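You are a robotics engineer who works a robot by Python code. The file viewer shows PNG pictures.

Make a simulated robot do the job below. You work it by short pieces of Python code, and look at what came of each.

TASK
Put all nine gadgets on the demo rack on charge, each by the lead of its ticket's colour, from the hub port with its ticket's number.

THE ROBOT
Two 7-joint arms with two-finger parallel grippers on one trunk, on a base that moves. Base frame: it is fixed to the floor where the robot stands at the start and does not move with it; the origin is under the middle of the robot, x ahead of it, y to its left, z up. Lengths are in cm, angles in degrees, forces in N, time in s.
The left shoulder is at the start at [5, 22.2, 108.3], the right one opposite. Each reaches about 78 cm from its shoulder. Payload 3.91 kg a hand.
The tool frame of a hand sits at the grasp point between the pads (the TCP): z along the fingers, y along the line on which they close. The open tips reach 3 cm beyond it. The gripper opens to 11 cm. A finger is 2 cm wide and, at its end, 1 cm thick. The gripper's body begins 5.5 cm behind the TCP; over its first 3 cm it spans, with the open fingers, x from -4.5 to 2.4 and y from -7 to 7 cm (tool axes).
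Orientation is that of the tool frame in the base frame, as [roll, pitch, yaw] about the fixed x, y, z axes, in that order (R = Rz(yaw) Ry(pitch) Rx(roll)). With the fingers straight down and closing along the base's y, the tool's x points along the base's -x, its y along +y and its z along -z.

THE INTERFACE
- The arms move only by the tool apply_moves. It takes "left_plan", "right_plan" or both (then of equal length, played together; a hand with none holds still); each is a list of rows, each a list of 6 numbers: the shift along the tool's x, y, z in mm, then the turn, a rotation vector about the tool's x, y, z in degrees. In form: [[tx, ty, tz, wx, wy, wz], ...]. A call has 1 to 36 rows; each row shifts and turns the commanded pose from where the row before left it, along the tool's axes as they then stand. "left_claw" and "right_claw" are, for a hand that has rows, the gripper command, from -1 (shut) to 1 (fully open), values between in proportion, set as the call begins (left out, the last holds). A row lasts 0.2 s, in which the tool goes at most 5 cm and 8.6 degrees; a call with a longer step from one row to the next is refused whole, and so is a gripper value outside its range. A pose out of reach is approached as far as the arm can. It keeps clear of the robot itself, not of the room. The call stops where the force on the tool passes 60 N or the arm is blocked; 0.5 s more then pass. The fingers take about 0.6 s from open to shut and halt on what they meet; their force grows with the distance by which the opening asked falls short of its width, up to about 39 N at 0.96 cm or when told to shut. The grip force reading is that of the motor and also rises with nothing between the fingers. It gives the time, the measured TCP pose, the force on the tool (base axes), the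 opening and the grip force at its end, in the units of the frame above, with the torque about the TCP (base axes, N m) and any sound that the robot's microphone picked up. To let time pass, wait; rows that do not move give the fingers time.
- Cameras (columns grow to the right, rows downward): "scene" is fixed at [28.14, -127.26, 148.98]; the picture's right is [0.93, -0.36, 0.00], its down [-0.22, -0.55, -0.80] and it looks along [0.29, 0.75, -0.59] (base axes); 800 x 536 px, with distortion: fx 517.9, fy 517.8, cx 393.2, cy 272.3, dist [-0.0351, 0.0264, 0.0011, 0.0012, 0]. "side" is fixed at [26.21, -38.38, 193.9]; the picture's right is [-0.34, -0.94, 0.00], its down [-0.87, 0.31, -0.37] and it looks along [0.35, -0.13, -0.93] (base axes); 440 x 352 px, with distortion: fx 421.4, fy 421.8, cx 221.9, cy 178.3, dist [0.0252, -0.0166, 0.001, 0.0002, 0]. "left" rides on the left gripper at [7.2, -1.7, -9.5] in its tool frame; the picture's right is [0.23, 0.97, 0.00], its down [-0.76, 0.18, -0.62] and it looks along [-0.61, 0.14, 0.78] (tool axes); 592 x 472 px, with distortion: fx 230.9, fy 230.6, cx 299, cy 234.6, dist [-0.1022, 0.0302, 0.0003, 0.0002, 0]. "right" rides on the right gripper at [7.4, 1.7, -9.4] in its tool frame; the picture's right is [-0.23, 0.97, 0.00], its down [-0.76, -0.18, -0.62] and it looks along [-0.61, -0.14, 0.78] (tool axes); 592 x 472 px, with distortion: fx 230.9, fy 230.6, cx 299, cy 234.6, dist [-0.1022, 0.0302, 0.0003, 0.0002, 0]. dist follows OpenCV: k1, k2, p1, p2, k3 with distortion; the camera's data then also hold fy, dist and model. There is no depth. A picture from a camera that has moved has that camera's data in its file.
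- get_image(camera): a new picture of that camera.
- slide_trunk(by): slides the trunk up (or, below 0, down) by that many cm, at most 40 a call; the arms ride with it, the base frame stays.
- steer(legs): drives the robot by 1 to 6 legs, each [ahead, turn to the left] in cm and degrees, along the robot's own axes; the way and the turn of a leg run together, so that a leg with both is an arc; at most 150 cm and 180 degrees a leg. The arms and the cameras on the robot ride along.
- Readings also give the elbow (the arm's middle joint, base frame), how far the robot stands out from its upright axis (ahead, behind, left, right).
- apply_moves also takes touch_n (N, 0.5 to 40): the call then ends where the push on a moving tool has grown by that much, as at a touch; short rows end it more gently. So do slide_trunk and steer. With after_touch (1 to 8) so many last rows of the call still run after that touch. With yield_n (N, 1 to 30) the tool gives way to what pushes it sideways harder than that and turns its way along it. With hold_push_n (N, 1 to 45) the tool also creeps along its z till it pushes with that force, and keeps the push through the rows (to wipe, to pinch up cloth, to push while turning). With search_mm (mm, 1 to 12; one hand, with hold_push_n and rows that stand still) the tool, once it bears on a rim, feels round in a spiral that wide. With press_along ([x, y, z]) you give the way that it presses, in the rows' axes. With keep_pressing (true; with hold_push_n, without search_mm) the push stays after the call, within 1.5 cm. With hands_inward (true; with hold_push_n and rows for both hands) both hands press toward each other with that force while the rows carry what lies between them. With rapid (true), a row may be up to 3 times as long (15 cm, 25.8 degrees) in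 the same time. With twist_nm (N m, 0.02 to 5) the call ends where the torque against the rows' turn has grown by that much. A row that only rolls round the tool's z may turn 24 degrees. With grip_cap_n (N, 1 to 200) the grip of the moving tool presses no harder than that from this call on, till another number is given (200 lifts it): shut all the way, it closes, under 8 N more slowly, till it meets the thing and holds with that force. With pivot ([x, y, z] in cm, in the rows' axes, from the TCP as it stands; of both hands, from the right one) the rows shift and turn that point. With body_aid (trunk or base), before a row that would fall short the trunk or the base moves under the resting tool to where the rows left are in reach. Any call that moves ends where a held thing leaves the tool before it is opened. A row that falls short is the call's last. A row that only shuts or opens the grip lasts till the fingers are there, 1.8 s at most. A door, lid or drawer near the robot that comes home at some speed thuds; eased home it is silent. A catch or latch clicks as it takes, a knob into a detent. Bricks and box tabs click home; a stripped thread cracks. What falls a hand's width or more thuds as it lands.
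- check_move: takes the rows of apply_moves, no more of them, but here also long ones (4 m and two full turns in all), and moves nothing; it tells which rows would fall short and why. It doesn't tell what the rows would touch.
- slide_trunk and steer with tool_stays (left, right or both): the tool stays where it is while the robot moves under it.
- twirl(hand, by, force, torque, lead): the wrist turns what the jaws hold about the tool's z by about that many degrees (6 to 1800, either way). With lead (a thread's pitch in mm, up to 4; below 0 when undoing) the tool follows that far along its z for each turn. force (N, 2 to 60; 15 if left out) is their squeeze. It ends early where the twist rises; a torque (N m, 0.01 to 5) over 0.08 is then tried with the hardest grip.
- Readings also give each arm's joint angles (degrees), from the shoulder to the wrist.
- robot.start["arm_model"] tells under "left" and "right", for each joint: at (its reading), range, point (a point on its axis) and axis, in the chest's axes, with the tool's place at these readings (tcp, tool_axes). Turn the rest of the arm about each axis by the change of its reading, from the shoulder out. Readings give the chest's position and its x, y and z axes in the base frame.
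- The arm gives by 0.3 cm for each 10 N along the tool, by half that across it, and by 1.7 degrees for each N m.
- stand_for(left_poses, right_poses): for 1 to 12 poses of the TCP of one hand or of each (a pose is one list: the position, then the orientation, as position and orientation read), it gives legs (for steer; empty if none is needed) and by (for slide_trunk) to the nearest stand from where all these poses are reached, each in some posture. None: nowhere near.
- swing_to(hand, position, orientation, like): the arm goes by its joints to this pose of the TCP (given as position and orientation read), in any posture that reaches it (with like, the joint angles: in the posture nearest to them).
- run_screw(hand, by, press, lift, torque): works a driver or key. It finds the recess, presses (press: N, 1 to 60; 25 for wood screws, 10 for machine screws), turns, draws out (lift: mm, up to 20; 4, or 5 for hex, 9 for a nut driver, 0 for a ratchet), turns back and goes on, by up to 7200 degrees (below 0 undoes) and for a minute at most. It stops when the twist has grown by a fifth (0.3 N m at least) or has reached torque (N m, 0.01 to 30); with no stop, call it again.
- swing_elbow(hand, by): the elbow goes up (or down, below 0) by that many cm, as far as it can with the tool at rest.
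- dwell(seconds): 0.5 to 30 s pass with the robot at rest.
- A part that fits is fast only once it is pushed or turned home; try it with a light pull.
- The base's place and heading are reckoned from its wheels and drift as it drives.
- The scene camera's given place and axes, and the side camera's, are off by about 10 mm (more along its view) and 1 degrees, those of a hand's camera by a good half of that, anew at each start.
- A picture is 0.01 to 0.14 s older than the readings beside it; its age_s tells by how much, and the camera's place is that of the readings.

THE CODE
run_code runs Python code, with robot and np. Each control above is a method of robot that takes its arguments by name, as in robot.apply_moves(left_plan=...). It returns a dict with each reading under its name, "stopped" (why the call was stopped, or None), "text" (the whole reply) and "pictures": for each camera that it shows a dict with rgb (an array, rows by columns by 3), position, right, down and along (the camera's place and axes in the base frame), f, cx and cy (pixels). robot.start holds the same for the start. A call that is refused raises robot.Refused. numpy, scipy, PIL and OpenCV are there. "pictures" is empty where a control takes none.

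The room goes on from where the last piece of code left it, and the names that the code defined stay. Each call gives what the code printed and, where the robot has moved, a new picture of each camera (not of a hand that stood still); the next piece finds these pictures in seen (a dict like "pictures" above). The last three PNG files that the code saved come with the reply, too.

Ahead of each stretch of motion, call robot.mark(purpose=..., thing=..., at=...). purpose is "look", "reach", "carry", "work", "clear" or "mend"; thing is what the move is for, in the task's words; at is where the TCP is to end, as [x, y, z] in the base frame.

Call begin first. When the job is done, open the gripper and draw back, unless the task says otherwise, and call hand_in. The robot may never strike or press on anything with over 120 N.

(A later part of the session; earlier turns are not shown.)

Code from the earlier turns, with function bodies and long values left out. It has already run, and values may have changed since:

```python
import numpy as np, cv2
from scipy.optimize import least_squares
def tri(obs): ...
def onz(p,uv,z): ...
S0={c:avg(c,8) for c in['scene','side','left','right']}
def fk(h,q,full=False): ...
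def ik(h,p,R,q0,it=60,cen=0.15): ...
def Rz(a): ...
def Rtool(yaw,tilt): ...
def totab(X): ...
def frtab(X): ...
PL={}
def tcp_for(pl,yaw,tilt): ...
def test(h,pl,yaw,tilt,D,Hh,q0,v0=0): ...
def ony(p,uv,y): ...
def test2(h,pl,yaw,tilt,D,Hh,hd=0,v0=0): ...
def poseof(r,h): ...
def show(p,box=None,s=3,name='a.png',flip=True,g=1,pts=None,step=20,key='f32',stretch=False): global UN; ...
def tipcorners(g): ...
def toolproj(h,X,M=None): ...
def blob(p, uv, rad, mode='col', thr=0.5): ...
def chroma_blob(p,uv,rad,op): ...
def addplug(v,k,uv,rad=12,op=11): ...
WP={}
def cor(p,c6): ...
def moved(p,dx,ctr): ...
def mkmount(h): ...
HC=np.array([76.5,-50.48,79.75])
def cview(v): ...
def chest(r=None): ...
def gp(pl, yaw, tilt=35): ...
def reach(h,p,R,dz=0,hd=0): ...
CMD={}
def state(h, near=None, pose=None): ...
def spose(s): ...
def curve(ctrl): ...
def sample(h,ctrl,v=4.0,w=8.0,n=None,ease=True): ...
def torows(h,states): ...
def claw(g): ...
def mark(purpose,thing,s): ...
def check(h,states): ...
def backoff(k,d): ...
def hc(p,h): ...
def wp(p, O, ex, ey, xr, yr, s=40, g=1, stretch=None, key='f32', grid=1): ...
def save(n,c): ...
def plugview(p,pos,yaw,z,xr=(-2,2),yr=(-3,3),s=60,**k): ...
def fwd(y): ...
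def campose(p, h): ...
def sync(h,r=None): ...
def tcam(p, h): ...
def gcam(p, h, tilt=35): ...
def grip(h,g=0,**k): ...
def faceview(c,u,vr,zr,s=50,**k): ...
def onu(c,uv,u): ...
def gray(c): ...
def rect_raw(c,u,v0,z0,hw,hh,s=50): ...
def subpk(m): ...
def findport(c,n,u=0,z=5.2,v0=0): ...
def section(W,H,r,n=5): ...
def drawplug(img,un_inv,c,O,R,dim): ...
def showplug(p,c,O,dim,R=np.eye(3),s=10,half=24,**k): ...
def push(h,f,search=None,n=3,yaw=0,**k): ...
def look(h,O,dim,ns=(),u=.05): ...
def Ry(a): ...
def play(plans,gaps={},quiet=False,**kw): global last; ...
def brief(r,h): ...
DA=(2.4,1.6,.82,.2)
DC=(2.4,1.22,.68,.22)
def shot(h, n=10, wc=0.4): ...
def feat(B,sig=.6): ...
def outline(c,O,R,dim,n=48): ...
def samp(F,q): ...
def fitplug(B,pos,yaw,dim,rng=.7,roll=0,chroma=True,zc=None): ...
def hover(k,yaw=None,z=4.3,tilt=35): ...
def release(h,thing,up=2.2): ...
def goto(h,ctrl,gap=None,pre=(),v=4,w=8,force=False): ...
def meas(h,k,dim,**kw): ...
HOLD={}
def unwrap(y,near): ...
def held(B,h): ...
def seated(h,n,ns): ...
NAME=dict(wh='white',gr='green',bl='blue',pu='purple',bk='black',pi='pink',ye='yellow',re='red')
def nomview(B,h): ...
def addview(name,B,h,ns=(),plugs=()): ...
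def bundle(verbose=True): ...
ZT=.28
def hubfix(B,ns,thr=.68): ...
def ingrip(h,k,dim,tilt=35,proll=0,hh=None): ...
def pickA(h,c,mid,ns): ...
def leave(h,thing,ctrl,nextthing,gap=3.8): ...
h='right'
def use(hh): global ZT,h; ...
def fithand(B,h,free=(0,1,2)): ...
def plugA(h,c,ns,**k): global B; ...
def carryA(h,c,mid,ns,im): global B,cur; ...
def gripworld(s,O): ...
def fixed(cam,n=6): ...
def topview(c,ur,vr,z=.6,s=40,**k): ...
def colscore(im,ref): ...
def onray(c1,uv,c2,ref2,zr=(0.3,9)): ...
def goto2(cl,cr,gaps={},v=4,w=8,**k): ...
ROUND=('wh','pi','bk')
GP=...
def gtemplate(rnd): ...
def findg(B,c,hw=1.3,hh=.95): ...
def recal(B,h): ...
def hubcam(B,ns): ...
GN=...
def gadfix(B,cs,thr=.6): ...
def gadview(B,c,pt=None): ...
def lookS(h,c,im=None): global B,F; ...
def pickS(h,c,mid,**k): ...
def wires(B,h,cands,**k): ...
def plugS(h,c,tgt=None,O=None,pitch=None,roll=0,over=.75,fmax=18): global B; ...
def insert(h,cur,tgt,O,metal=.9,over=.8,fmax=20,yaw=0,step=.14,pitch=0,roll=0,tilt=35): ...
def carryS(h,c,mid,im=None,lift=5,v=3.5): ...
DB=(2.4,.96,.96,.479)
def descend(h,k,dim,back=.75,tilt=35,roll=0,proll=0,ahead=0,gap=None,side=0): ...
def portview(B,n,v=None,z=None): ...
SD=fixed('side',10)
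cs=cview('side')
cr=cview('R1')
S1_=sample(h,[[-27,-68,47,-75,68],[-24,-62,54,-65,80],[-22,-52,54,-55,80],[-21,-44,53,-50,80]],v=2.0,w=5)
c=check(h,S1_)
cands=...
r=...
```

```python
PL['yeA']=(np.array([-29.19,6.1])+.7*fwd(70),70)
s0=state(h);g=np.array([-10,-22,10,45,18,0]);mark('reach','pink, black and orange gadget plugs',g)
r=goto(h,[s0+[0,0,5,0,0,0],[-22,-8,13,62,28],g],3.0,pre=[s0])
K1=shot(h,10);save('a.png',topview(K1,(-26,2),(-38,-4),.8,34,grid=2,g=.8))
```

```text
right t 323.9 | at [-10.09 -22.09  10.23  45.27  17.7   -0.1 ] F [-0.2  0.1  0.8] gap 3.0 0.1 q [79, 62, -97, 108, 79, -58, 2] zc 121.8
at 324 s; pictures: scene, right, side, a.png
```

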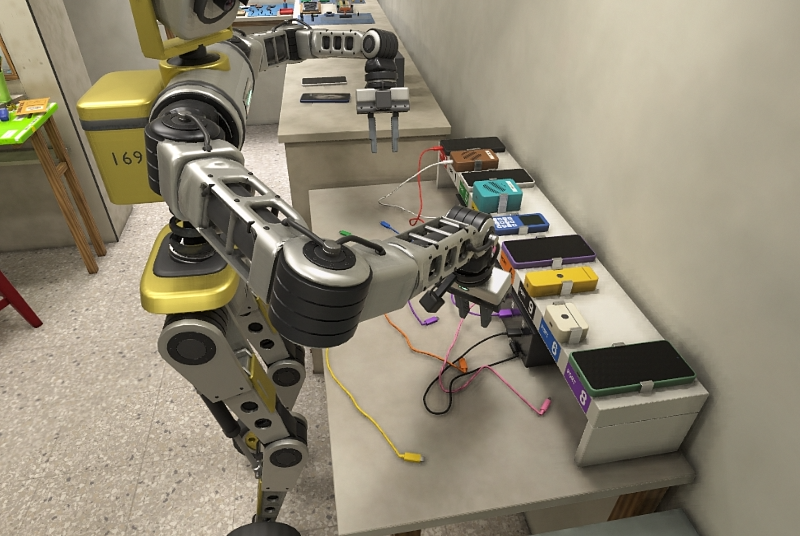

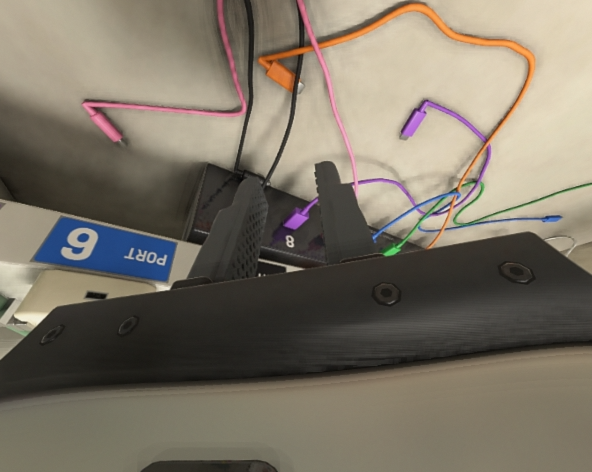

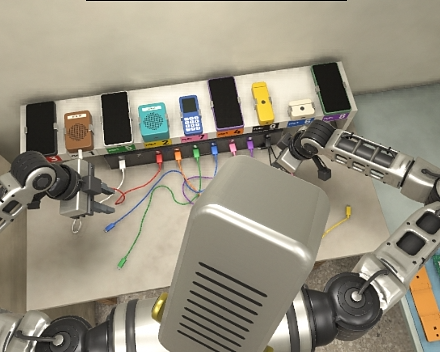

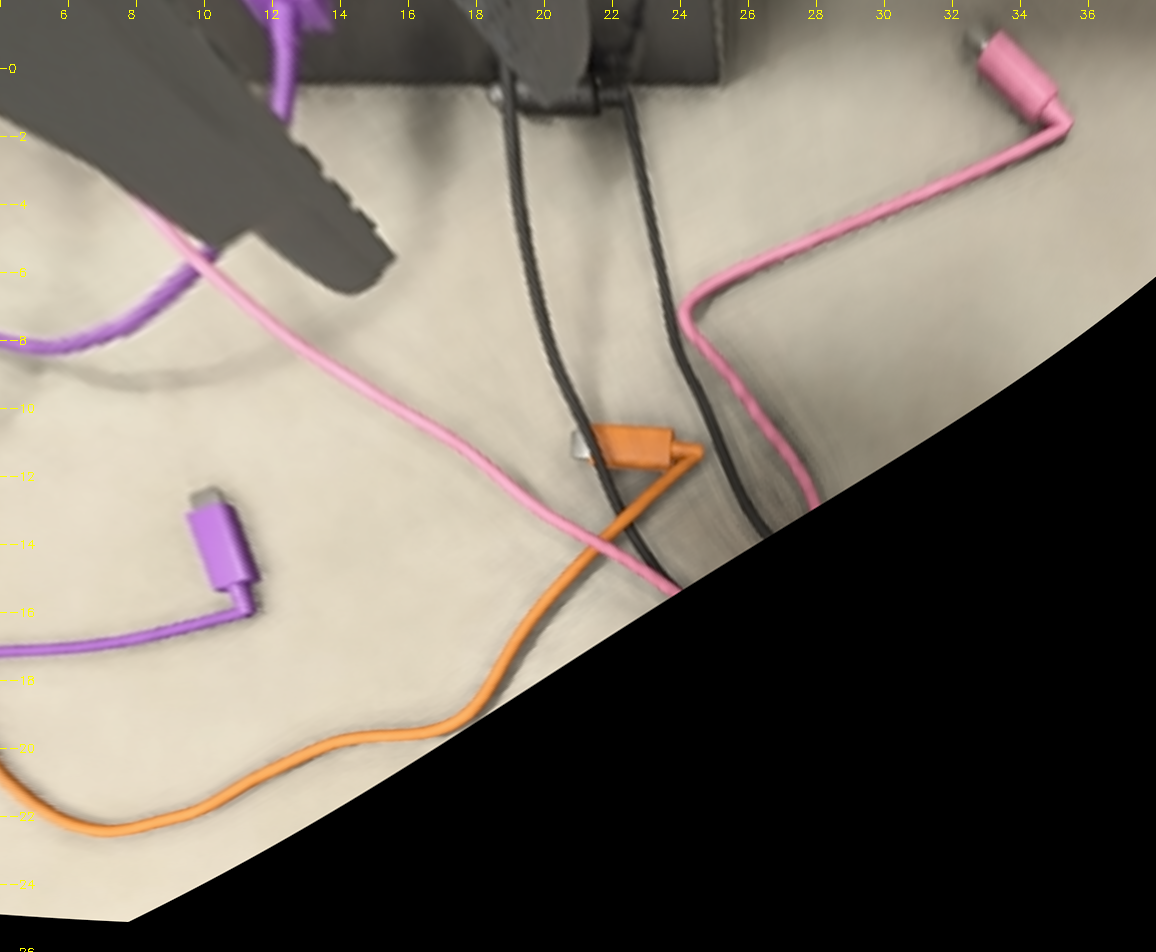

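```python
SC=fixed('scene',10);show(SC,(415,345,505,425),9,'a.png',flip=False,step=0)
use('right');PL['piS']=(np.array([-.2,-33.8]),38);p,y,im=fitplug(K1,PL['piS'][0],38,DB);print(p,y);PL['piS']=(p,y)
print('ticket bottom edge',[onu(cview('scene'),q,.3) for q in [(586.5,419.5)]],totab(WP['rackFRtop']),totab(WP['rackFRbot']))
save('b.png',np.hstack([im[:400,:400],faceview(K1,.3,(-36,-26),(7,17),40,g=.8)[:400,:400]]))
```

```text
[ -0.11 -33.97] 44.6368071137079
ticket bottom edge [array([  0.3 , -43.54,   9.29])] [  0.31 -45.18  13.63] [  0.43 -45.12   0.17]
at 324 s; pictures: a.png, b.png
```

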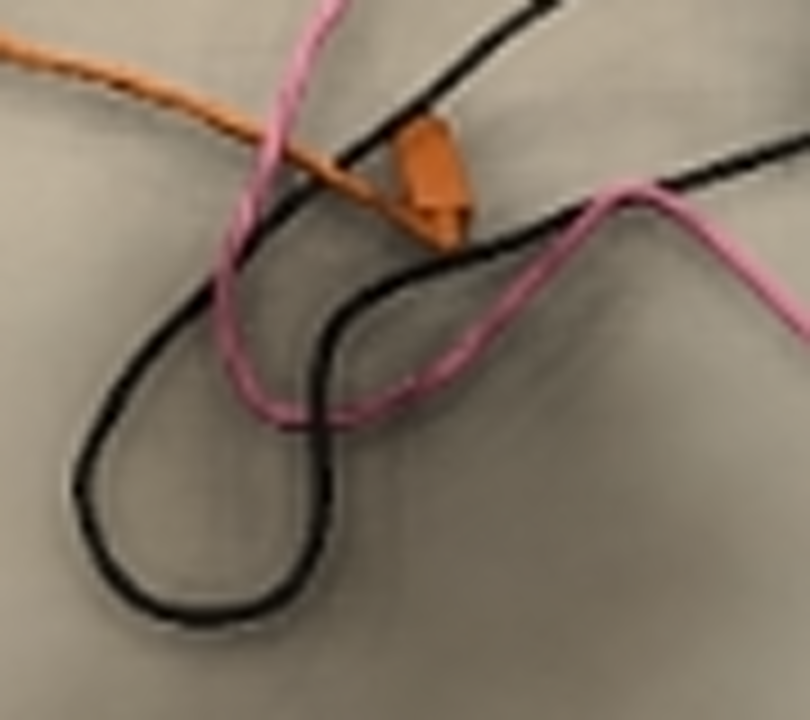

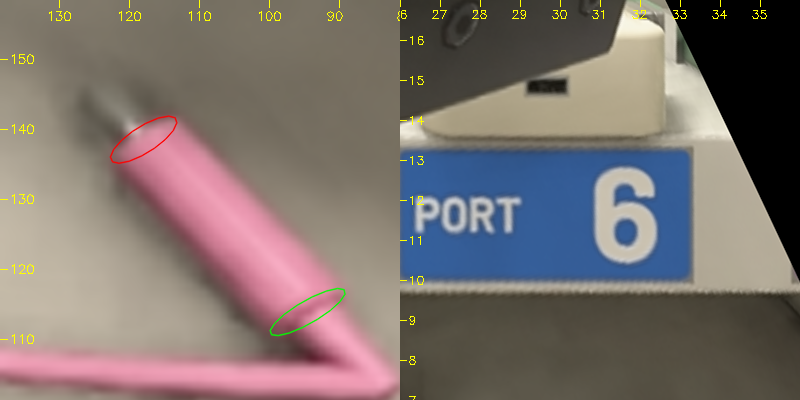

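```python
g=np.array([-4.5,-36.7,3.6,32,50,0]);mark('reach','pink lead, gadget plug',[-.7,-34.3,.2,32,50,0])
r=goto(h,[[-10,-30,9,38,35],[-7,-38,5,32,50],g],2.4)
B=meas(h,'piS',DB)
```

```text
right t 325.7 | at [ -4.71 -36.93   3.74  31.94  50.1   -0.38] F [0.2 0.2 0.4] gap 2.39 0.0 q [48, 74, -81, 83, 143, -19, -75] zc 120.67
piS was [ -0.11 -33.97] 44.6 now [ -0.36 -34.01] 45.1 hand [ -4.63 -36.86   3.68  31.96  50.05  -0.37]
at 326 s; pictures: scene, right, side, a.png
```

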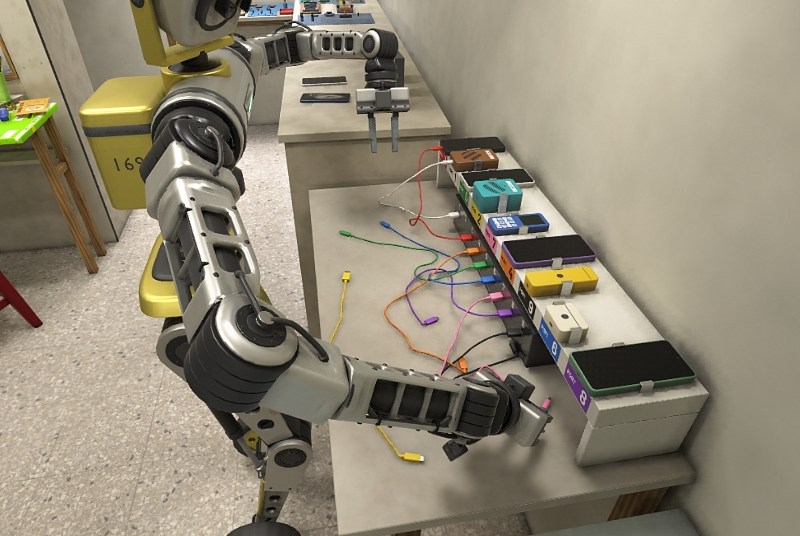

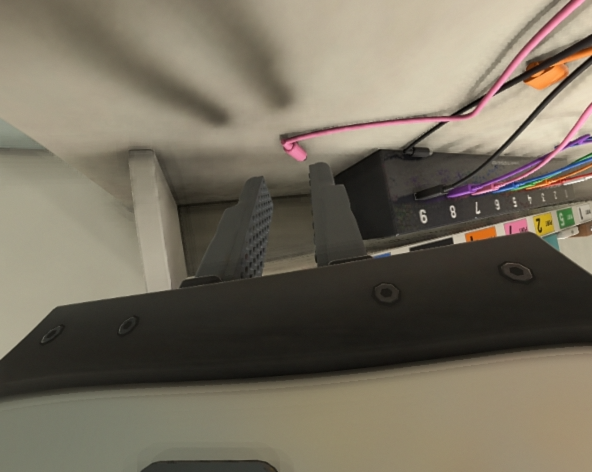

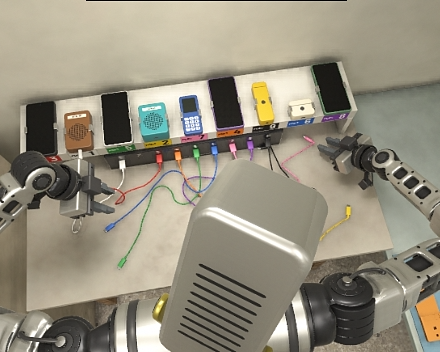

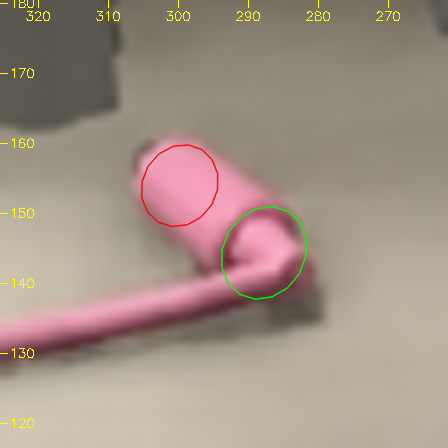

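```python
PL['piS']=(np.array([-.25,-34.0]),38)
c=check(h,np.array([[-1.5,-35,1.5,38,50,0],[-.6,-34.3,.2,38,50,0],[-5,-36,4,32,50,0]]))
s0=state(h);g=PL['piS'][0]-.42*fwd(38);st=lambda p,z:np.array([*p,z,38,50,0])
S=list(sample(h,[st(g-1.2*fwd(38),1.7),st(g,1.3),st(g,ZT+.5)],v=1,ease=False))+[st(g,z) for z in ZT+np.arange(.38,-.7,-.1)];S.append(S[-1]+[0,0,.06,0,0,0])
r=play({h:np.array(S)},touch_n=2.5,after_touch=1)
im,xs,dy=ingrip(h,'piS',DB,50);CMD[h]=(HOLD[h]['B']['tool'][0],spose(S[-1])[1]);save('a.png',im)
```

```text
check: every row is in reach
  (resync)
right t 330.6 | at [ -0.68 -34.35   0.2   37.62  50.    -0.32] F [ 0.6  0.6 -0.5] gap 2.38 0.1 q [47, 61, -77, 67, 142, -27, -81] zc 120.67
   > a touch in row 15; it went on from row 18
in grip frame: shoulder 2.13 side 0.29 yaw 8.5 z 0.13
at 331 s; pictures: scene, right, side, a.png
```

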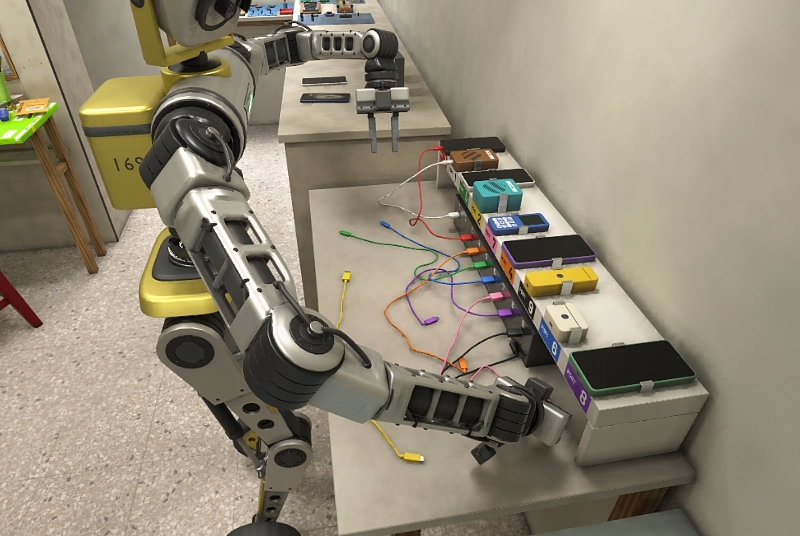

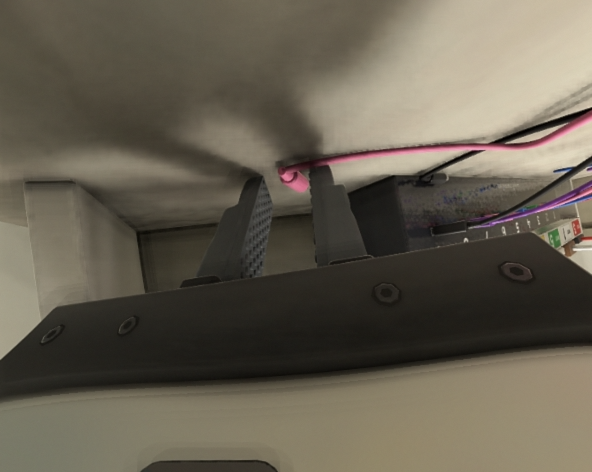

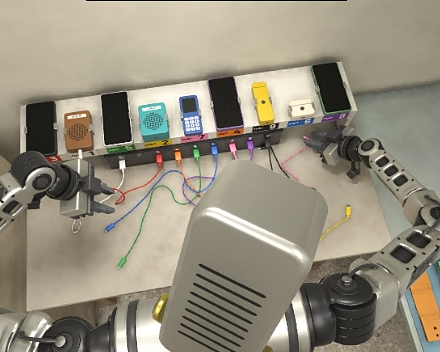

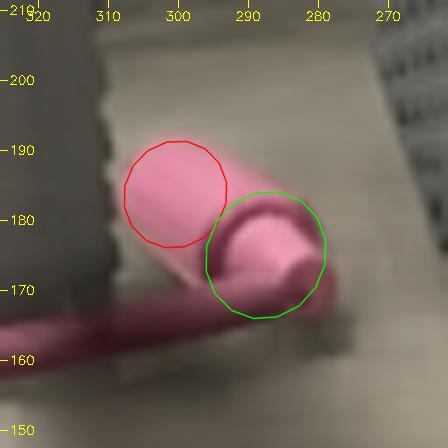

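```python
s0=state(h);e=s0.copy();e[:2]+=.33*fwd(s0[3])+.12*fwd(s0[3]+90);e[3]+=2
r=play({h:np.array([e])},quiet=True);r=grip(h);HOLD[h]['O']=np.array([1.78,0,.40])
Bg=shot(h,8);HOLD[h]['B']=Bg;im=fithand(Bg,h)
s0=state(h);c='pi';O=HOLD[h]['O']
goal=np.array([GP[c][0]-3.4-O[0],GP[c][1]+.75,GP[c][2]-O[2]-.5,0,50,0]);mark('carry','pink lead, plug to the blue keypad phone',goal)
r=goto(h,[s0+[-2,-1,1.2,0,0,0],[-9,-36,5,32,50],[-15,-28,16,20,50],[-15,-6,19,0,50],goal+[-4,0,.8,0,0,0],goal],v=2.8)
if r: lookS(h,c,im)
```

```text
right t 331.7 | at [ -0.53 -34.21   0.36  40.02  50.1   -0.32] F [-0.5 -0.2 -0.2] gap 0.84 39.0 q [47, 60, -76, 66, 142, -30, -83] zc 120.67
in hand: shoulder [1.78 0.   0.37] nose-up 2.4 roll 9.3
NOT RUN: right hand would fall short: row 13, 14, 15 (row 13: joint 4 at its end (1 is at the shoulder); short by 1.8 cm and 2.0 degrees; another posture of the arm reaches the last pose; with body_aid the robot looks for a place from which the rows are in reach)
at 332 s; pictures: scene, right, side
```

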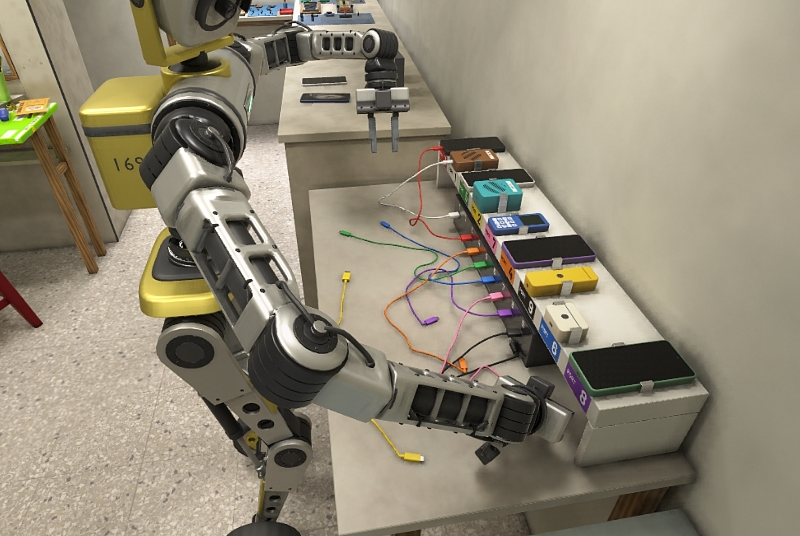

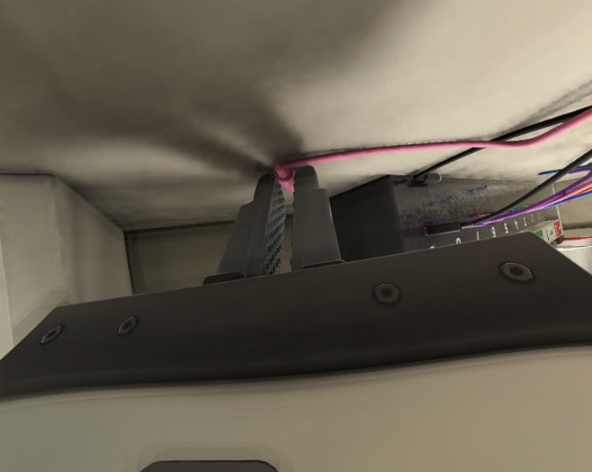

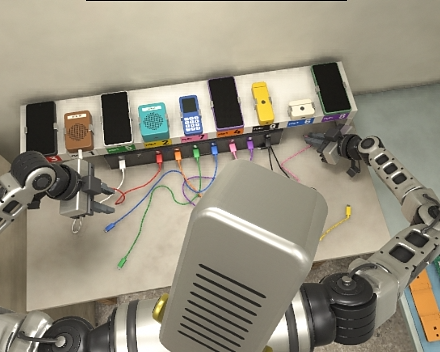

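```python
r=goto(h,[s0+[-2,-1,1.2,0,0,0],[-8,-36,5,32,48],[-11,-28,16,20,36],[-11,-8,19,5,38],goal+[-3,0,.8,0,-2,0],goal],v=2.6)
if r: lookS(h,c,im)
```

```text
right t 336.8 | at [-5.22  0.69 13.66  0.02 49.9  -0.06] F [ 0.6 -0.8  0.9] gap 0.84 38.8 q [72, 19, -96, 110, 20, -88, 95] zc 120.66
sockets [('ye', 0.97, np.float64(-0.04), np.float64(-0.06)), ('pi', 0.88, np.float64(-0.12), np.float64(-0.09)), ('or', 0.96, np.float64(-0.23), np.float64(-0.05)), ('bk', 0.95, np.float64(-0.37), np.float64(-0.01))]
hand [-5.33  0.74 13.67 -0.02 49.94 -0.06]
in hand: shoulder [1.78 0.   0.34] nose-up -6.9 roll 4.4
at 337 s; pictures: scene, right, side, a.png
```

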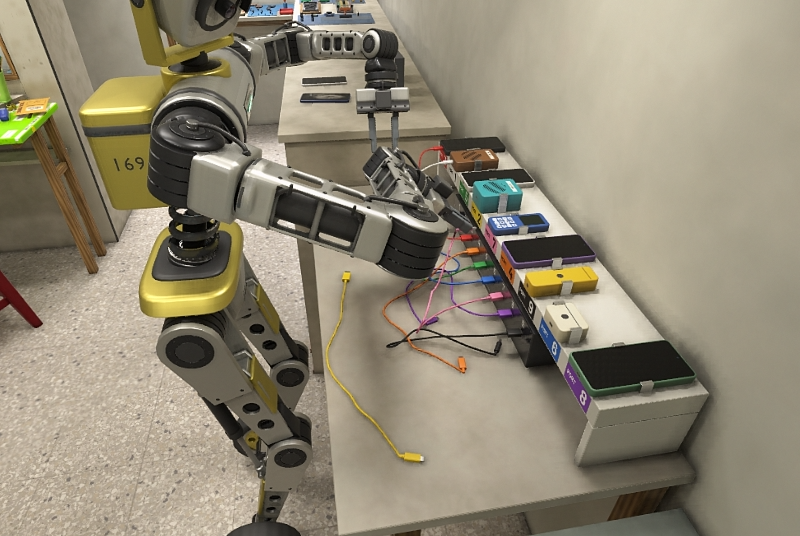

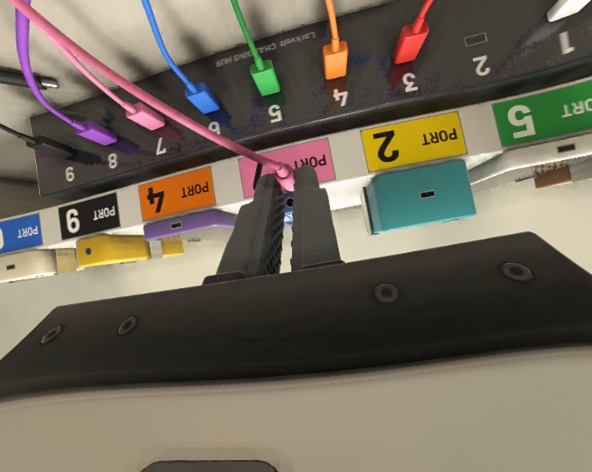

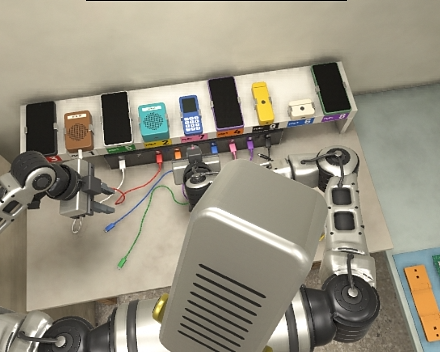

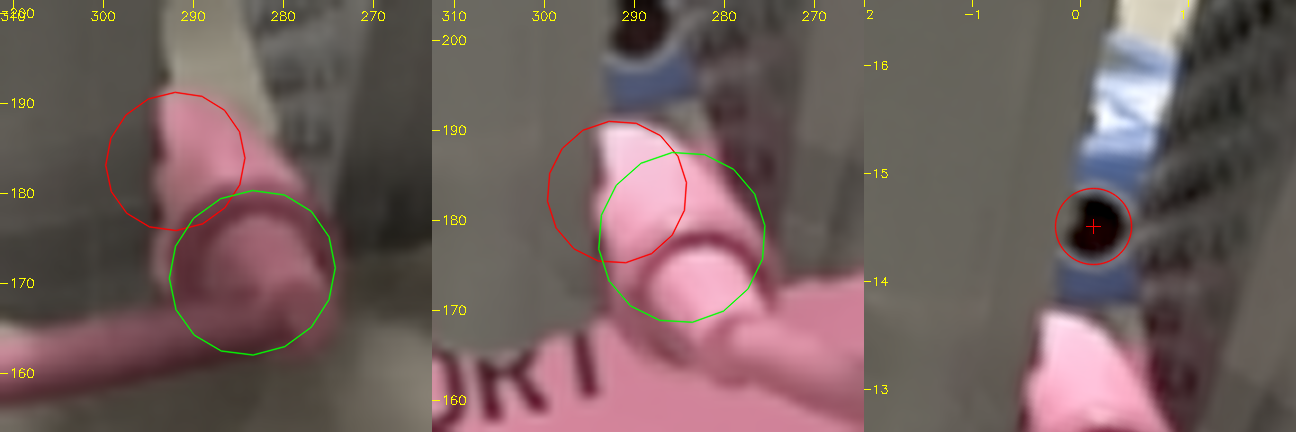

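```python
def target(B,F,c):
    # socket centre in this picture's frame, with the face's depth from the sockets' spacing
    good={k:f for k,f in F.items() if f[1]>.8};cam=totab(B['position'])
    def res(x): return np.r_[np.concatenate([(onu(B,f[0],GP[k][0]+x[0])[1:]-GP[k][1:]-x[1:])/[.03,.05] for k,f in good.items()]),(x[0]+(.12 if h=='right' else 0))/.12]
    x=least_squares(res,np.zeros(3)).x;m=GP[c]+x
    own=onu(B,F[c][0],m[0]) if c in F else None;print('model',m,'own',own,F[c][1] if c in F else '')
    return own if c in good else m
def plugS(h,c,tgt=None,O=None,pitch=None,roll=0,over=.75,fmax=18):
    global B
    H=HOLD[h];O=np.array(H.get('Of',H['O']) if O is None else O);pitch=H.get('pitch',0) if pitch is None else pitch
    tgt=target(B,F,c) if tgt is None else np.array(tgt)
    mark('work','%s lead, plug into the %s'%(NAME[c],GN[c]),[*(tgt-O),0,H['tilt'],0])
    ok=insert(h,B['s'],tgt,O,metal=.95 if c in ROUND else .68,over=over,fmax=fmax,pitch=pitch,roll=roll,step=.12,tilt=H['tilt'])
    B=shot(h,10);print('snap',ok,'socket from finger corner',tgt-B['s'][:3],'assumed',O)
    if not ok: save('a.png',wires(B,h,[(O,pitch)],g=.7))
    return ok
ok=plugS(h,'pi',None,[1.8,0,.38],1.5)
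SC=fixed('scene',8);show(SC,(375,280,535,390),7,'b.png',flip=False,step=20)
```

```text
model [-0.39 -0.11 14.58] own [-0.39 -0.09 14.54] 0.88326526
right t 342.5 | at [-1.67 -0.08 14.27 -0.1  48.9  -0.26] F [ 3.4 -0.2 -1.2] gap 0.84 38.8 q [74, 20, -94, 104, 23, -82, 90] zc 120.79
   > heard: snap
snap True socket from finger corner [ 1.57 -0.03  0.31] assumed [1.8  0.   0.38]
at 342 s; pictures: scene, right, side, b.png
```

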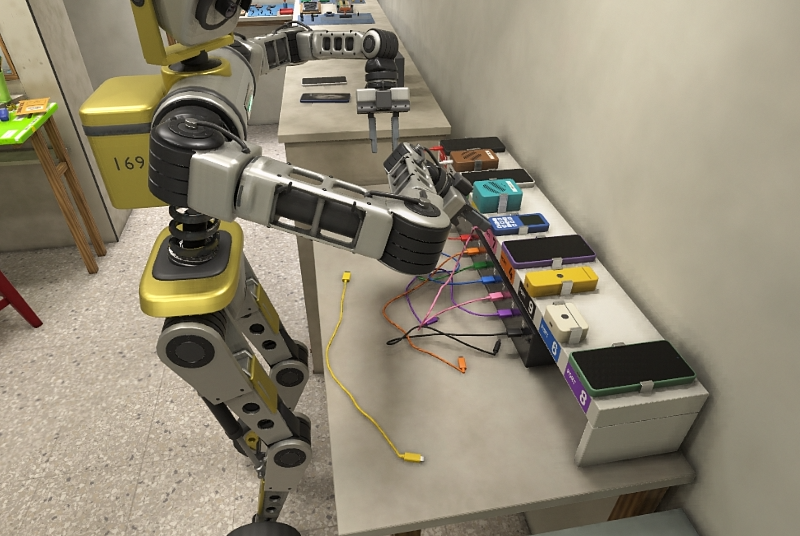

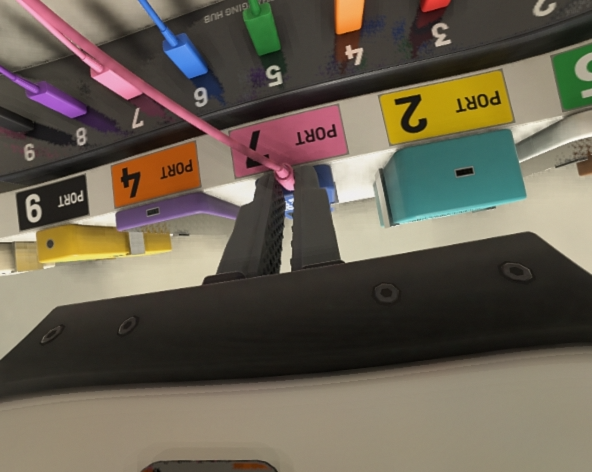

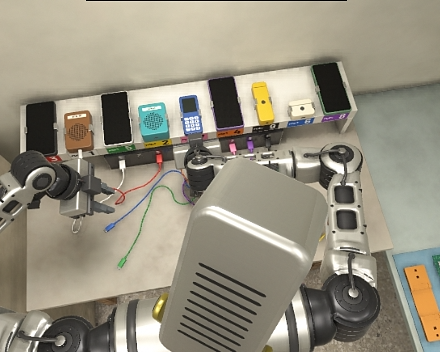

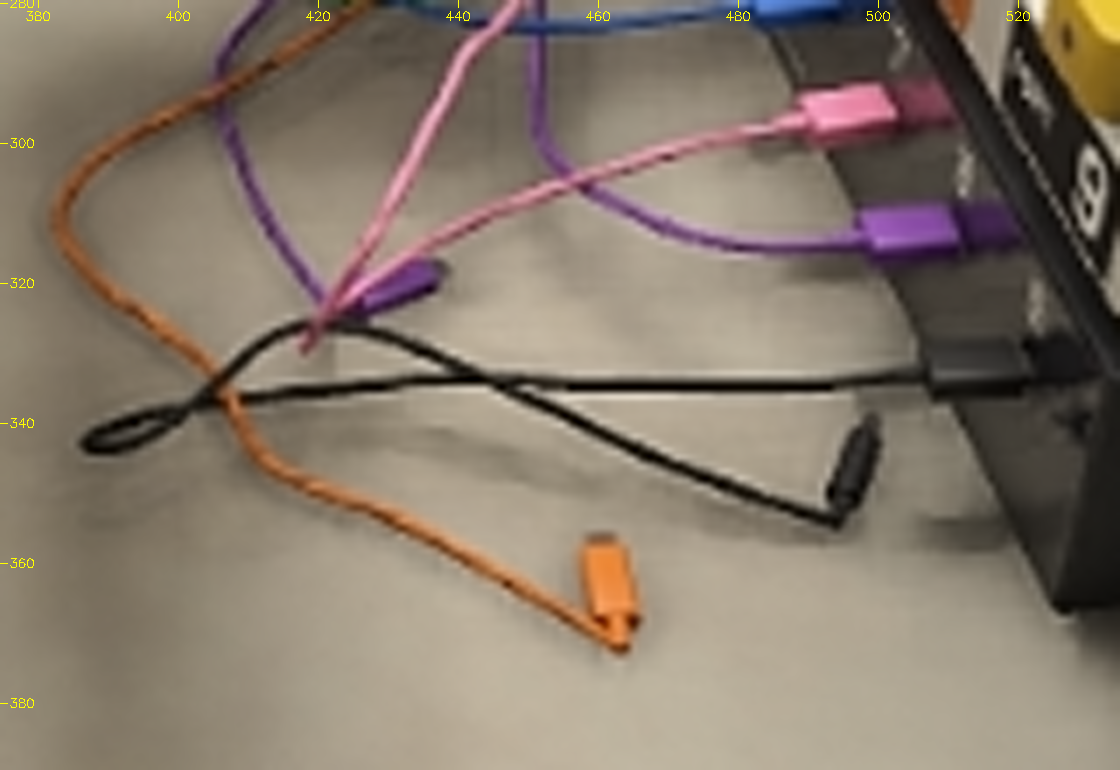

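```python
p=totab(onz(SC,(461.5,362.5),HC[2]+.6));print(p);PL['orS']=(p[:2],88);g=hover('orS')
s0=state(h);mark('reach','orange lead, gadget plug',g)
r=goto(h,[s0+[-2,0,2.2,0,0,0],[-9,-6,22,15,38],[-12,-21,17,70,33],g+[0,0,4,0,0,0],g],2.8,pre=[s0])
if r: B=meas(h,'orS',DC)
```

```text
[-11.2 -22.3   0.6]
right t 346.2 | at [-11.22 -23.22   4.33  87.73  34.8   -0.25] F [-0.1 -0.3  0.5] gap 2.75 0.1 q [66, 62, -92, 88, 117, -54, -80] zc 120.95
orS was [-11.2 -22.3] 88 now [-11.23 -22.22] 82.6 hand [-11.23 -23.2    4.28  87.81  34.84  -0.2 ]
at 346 s; pictures: scene, right, side, a.png
```

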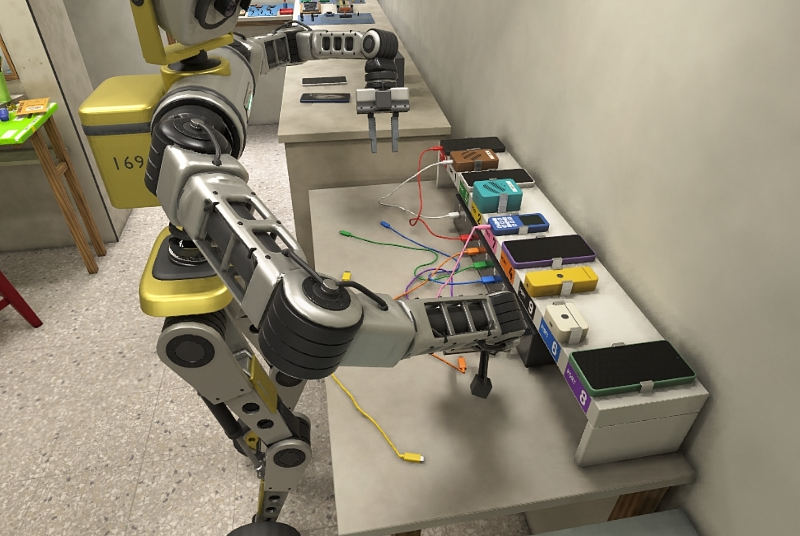

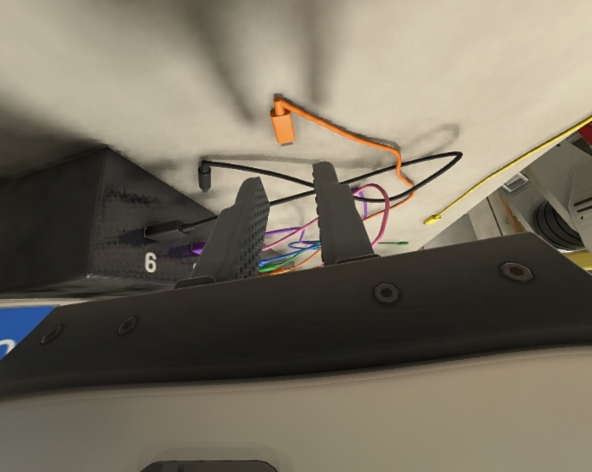

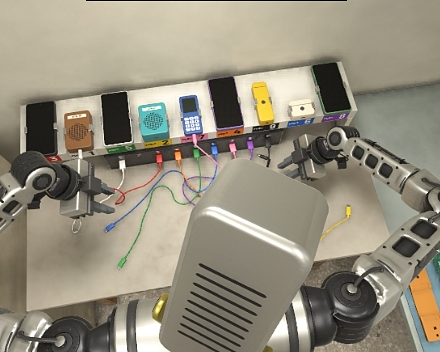

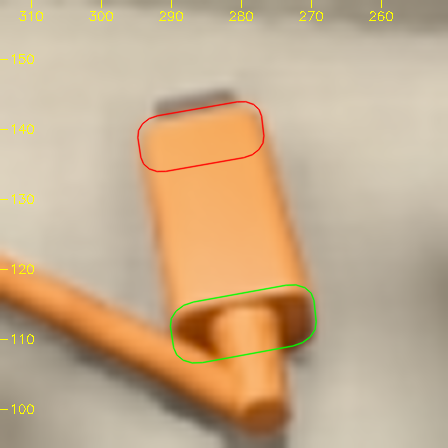

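```python
import inspect
names=['goto','goto2','leave','play','sample','check','grip','mark','hover','fwd','fixed','shot','show','topview','plugview','faceview','save','onz','onu','chroma_blob','meas','hubfix','gadfix','fithand','wires','descend','pickS','carryS','lookS','plugS','target','pickA','carryA','plugA','insert','state','spose','use','portview','totab','frtab']
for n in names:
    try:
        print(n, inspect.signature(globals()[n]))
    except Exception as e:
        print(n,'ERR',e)
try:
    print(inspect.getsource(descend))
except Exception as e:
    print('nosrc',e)
print(PL); print(GP); print(HOLD); print(DA,DC,DB)
print(state('right'),state('left'))
```

```text
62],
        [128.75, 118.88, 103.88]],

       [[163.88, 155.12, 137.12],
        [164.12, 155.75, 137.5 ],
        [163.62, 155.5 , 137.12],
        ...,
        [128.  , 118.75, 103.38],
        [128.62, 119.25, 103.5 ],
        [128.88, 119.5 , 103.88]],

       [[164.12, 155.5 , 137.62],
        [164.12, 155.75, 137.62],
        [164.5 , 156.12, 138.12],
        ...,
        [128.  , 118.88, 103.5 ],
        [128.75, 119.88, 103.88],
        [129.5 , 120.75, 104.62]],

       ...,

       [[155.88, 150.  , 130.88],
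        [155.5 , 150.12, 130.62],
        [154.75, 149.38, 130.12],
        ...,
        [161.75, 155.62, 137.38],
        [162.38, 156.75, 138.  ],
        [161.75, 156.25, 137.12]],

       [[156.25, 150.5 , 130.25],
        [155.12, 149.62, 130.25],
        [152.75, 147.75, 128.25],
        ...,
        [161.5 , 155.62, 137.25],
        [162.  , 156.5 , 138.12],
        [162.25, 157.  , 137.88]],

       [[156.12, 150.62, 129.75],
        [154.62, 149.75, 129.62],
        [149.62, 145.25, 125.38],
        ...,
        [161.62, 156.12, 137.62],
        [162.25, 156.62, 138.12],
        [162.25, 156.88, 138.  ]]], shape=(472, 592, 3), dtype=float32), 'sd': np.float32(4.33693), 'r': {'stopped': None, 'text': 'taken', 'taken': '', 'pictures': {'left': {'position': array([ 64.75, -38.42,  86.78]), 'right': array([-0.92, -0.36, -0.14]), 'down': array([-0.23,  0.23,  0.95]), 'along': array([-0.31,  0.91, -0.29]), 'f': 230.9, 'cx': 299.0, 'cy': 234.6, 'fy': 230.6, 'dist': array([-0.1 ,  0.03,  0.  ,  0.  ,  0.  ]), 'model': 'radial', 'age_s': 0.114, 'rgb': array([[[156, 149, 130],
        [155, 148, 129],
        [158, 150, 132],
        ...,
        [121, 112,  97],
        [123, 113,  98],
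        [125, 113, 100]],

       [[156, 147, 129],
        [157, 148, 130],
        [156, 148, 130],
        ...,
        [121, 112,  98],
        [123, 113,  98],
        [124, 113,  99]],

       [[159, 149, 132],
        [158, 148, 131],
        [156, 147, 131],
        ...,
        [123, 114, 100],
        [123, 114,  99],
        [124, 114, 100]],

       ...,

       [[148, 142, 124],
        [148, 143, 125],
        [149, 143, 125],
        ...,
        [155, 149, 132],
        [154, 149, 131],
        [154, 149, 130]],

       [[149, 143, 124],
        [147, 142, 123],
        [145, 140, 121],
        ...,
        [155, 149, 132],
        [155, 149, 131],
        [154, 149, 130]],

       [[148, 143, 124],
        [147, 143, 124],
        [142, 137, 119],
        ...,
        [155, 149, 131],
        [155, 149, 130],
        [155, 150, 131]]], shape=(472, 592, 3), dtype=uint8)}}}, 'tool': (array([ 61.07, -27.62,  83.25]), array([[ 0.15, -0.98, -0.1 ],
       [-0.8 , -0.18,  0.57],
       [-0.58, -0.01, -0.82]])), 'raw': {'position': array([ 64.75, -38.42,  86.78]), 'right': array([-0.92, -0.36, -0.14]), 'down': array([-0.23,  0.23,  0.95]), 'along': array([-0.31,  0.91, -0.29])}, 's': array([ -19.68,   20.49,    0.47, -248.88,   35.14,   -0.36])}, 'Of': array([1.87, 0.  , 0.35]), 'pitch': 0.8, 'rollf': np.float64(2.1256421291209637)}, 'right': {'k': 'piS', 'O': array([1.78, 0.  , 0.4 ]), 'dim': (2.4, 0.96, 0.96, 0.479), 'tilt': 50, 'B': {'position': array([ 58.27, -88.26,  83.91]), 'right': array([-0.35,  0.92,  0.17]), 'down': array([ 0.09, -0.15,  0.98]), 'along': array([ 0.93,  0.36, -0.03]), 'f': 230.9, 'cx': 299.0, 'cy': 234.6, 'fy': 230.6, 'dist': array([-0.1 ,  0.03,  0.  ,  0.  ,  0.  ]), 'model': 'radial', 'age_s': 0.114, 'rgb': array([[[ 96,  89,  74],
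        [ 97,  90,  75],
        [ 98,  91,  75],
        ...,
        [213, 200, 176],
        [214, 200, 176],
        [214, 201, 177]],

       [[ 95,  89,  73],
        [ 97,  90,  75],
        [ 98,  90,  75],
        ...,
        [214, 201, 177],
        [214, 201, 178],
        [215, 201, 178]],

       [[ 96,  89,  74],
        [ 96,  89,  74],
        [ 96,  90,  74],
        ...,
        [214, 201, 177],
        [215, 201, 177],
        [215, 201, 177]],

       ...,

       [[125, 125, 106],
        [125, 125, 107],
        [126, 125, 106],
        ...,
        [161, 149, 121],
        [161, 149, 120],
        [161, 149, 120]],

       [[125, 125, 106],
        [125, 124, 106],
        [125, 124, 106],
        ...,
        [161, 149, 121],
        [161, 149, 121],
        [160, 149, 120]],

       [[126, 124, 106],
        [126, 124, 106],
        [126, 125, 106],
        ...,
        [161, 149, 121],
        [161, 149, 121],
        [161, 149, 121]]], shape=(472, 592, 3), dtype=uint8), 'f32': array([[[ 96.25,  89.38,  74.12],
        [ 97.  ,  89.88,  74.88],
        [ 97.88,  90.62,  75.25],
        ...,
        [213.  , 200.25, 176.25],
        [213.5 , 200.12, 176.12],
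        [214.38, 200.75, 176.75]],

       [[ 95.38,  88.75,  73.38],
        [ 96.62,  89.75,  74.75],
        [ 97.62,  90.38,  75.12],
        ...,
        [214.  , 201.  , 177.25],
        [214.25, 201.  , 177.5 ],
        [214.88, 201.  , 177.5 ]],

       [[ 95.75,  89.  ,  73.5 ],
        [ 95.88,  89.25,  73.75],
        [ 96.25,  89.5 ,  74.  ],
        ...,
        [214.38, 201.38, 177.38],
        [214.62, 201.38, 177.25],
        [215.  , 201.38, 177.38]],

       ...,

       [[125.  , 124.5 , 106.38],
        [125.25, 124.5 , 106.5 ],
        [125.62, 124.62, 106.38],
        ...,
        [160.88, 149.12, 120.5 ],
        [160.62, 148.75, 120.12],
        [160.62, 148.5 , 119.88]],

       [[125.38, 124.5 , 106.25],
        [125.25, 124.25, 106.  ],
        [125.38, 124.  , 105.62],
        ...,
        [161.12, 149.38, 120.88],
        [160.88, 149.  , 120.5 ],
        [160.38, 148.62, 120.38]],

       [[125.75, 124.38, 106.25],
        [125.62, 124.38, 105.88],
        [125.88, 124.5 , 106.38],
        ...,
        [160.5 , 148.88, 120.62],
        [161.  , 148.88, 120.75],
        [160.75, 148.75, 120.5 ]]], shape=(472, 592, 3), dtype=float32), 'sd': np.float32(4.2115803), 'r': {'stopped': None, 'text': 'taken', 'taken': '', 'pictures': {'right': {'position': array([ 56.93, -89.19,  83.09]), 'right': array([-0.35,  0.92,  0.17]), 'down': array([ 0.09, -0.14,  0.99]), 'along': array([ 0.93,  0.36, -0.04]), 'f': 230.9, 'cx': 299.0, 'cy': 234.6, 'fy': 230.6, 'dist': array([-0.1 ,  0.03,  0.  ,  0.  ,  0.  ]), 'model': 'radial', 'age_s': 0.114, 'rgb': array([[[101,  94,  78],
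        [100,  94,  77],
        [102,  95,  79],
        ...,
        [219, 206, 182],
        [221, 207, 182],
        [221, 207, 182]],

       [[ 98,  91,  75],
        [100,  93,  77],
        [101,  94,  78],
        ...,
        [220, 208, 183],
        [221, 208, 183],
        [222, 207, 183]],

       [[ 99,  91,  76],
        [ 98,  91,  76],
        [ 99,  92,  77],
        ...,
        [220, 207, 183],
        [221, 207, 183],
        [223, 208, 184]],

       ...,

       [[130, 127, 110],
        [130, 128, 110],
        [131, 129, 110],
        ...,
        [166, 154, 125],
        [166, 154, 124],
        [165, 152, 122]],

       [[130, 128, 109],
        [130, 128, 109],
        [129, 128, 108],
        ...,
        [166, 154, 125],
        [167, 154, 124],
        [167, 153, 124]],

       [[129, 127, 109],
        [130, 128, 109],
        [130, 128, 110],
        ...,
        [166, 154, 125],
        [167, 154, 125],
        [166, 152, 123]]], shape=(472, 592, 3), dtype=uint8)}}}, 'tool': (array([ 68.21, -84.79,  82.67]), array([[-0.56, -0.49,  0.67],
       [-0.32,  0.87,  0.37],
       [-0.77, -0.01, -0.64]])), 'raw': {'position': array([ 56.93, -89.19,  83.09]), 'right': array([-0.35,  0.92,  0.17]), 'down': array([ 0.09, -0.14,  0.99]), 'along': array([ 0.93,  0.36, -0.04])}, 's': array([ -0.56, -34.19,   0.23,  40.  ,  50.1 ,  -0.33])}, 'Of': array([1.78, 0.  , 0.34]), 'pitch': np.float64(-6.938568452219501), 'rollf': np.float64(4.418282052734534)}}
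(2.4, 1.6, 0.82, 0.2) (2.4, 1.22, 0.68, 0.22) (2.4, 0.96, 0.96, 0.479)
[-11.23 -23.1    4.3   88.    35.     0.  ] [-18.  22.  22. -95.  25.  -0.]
at 346 s; pictures: none, as the robot has not moved
```

```python
use('right')
B=shot('right');show(B,None,1.6,'a.png')
sc=fixed('scene');sd=fixed('side')
save('b.png',topview(sc,(-38,4),(-50,50),s=13))
save('c.png',plugview(B,PL['orS'][0],PL['orS'][1],.5,xr=(-6,6),yr=(-6,6),s=60))
```

```text
at 346 s; pictures: a.png, b.png, c.png
```

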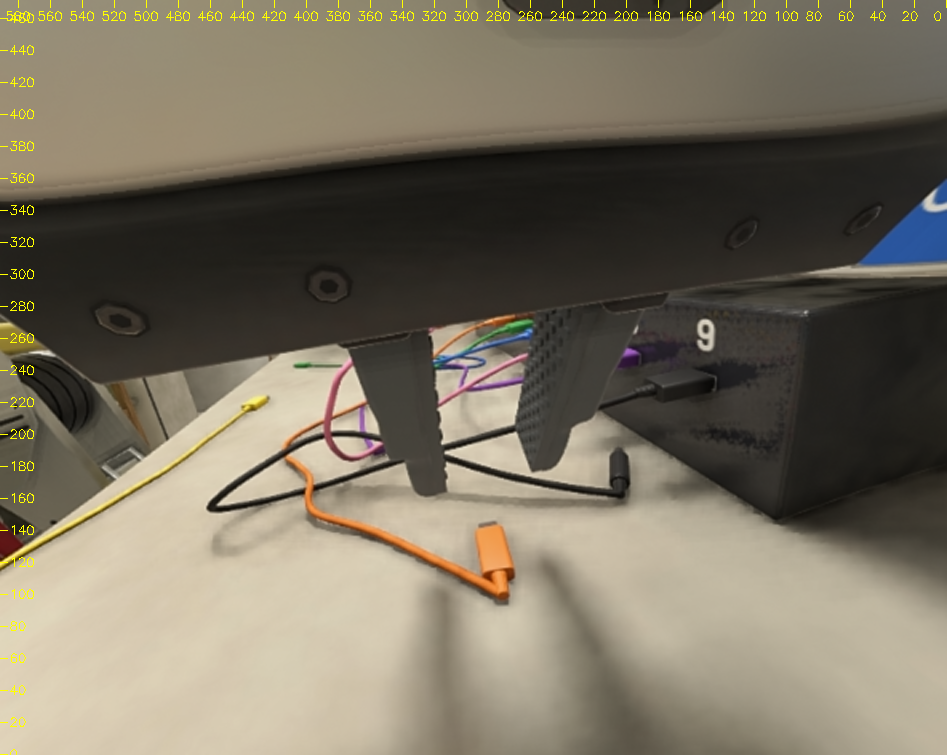

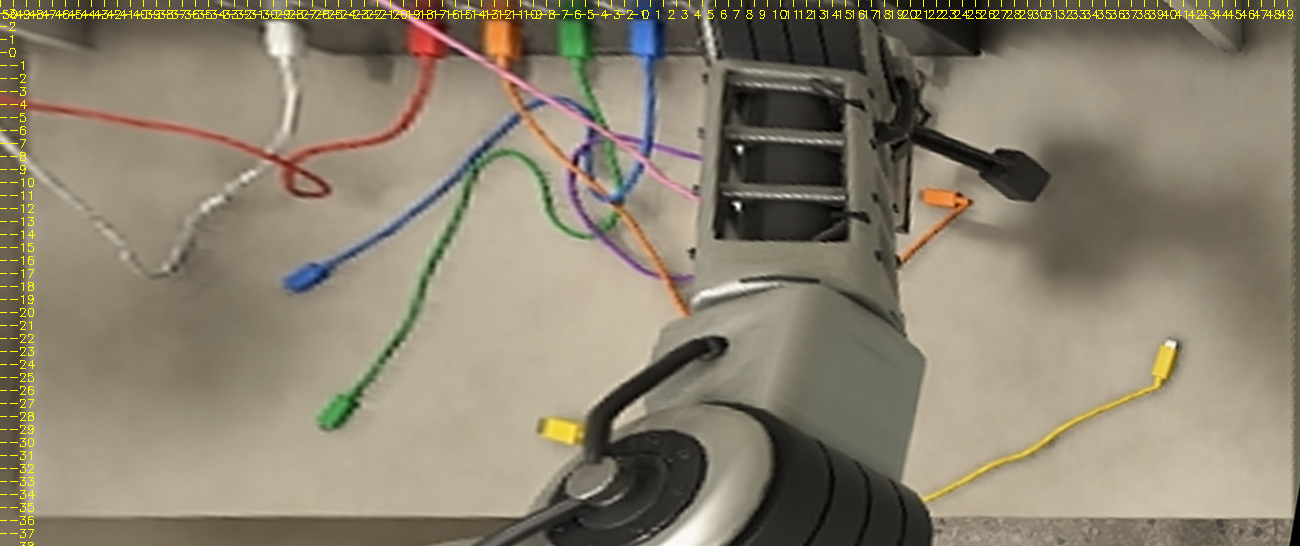

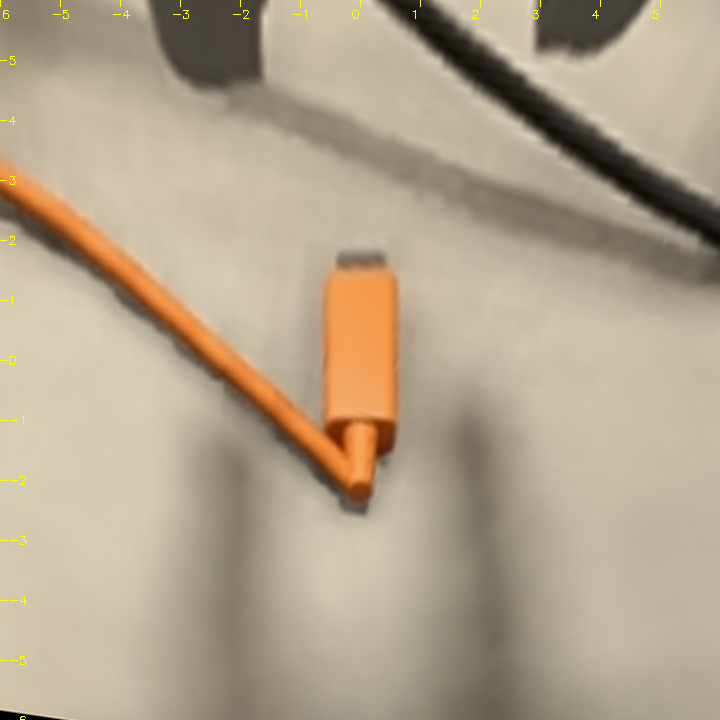

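```python
mark('reach','orange lead, gadget plug',np.r_[PL['orS'][0][:2]-.62*fwd(82.6),ZT,82.6,35,0])
im,xs,dy,t=descend(h,'orS',DC,back=.65,ahead=.8,gap=1.9,side=-.1)
print(xs,dy,t)
B=HOLD[h]['B'];save('a.png',im);show(B,(200,80,400,260),4,'b.png')
```

```text
(resync)
right t 350.6 | at [-11.26 -22.91   0.32  82.4   35.     0.  ] F [-0.2 -1.3  0.4] gap 1.88 0.1 q [61, 60, -92, 85, 116, -47, -79] zc 120.95
   > a touch in row 14; it went on from row 19
in grip frame: shoulder 1.70 side 0.15 yaw 1.1 z 0.26
1.6996522163082197 0.15283769199930147 True
at 351 s; pictures: scene, right, side, a.png, b.png
```

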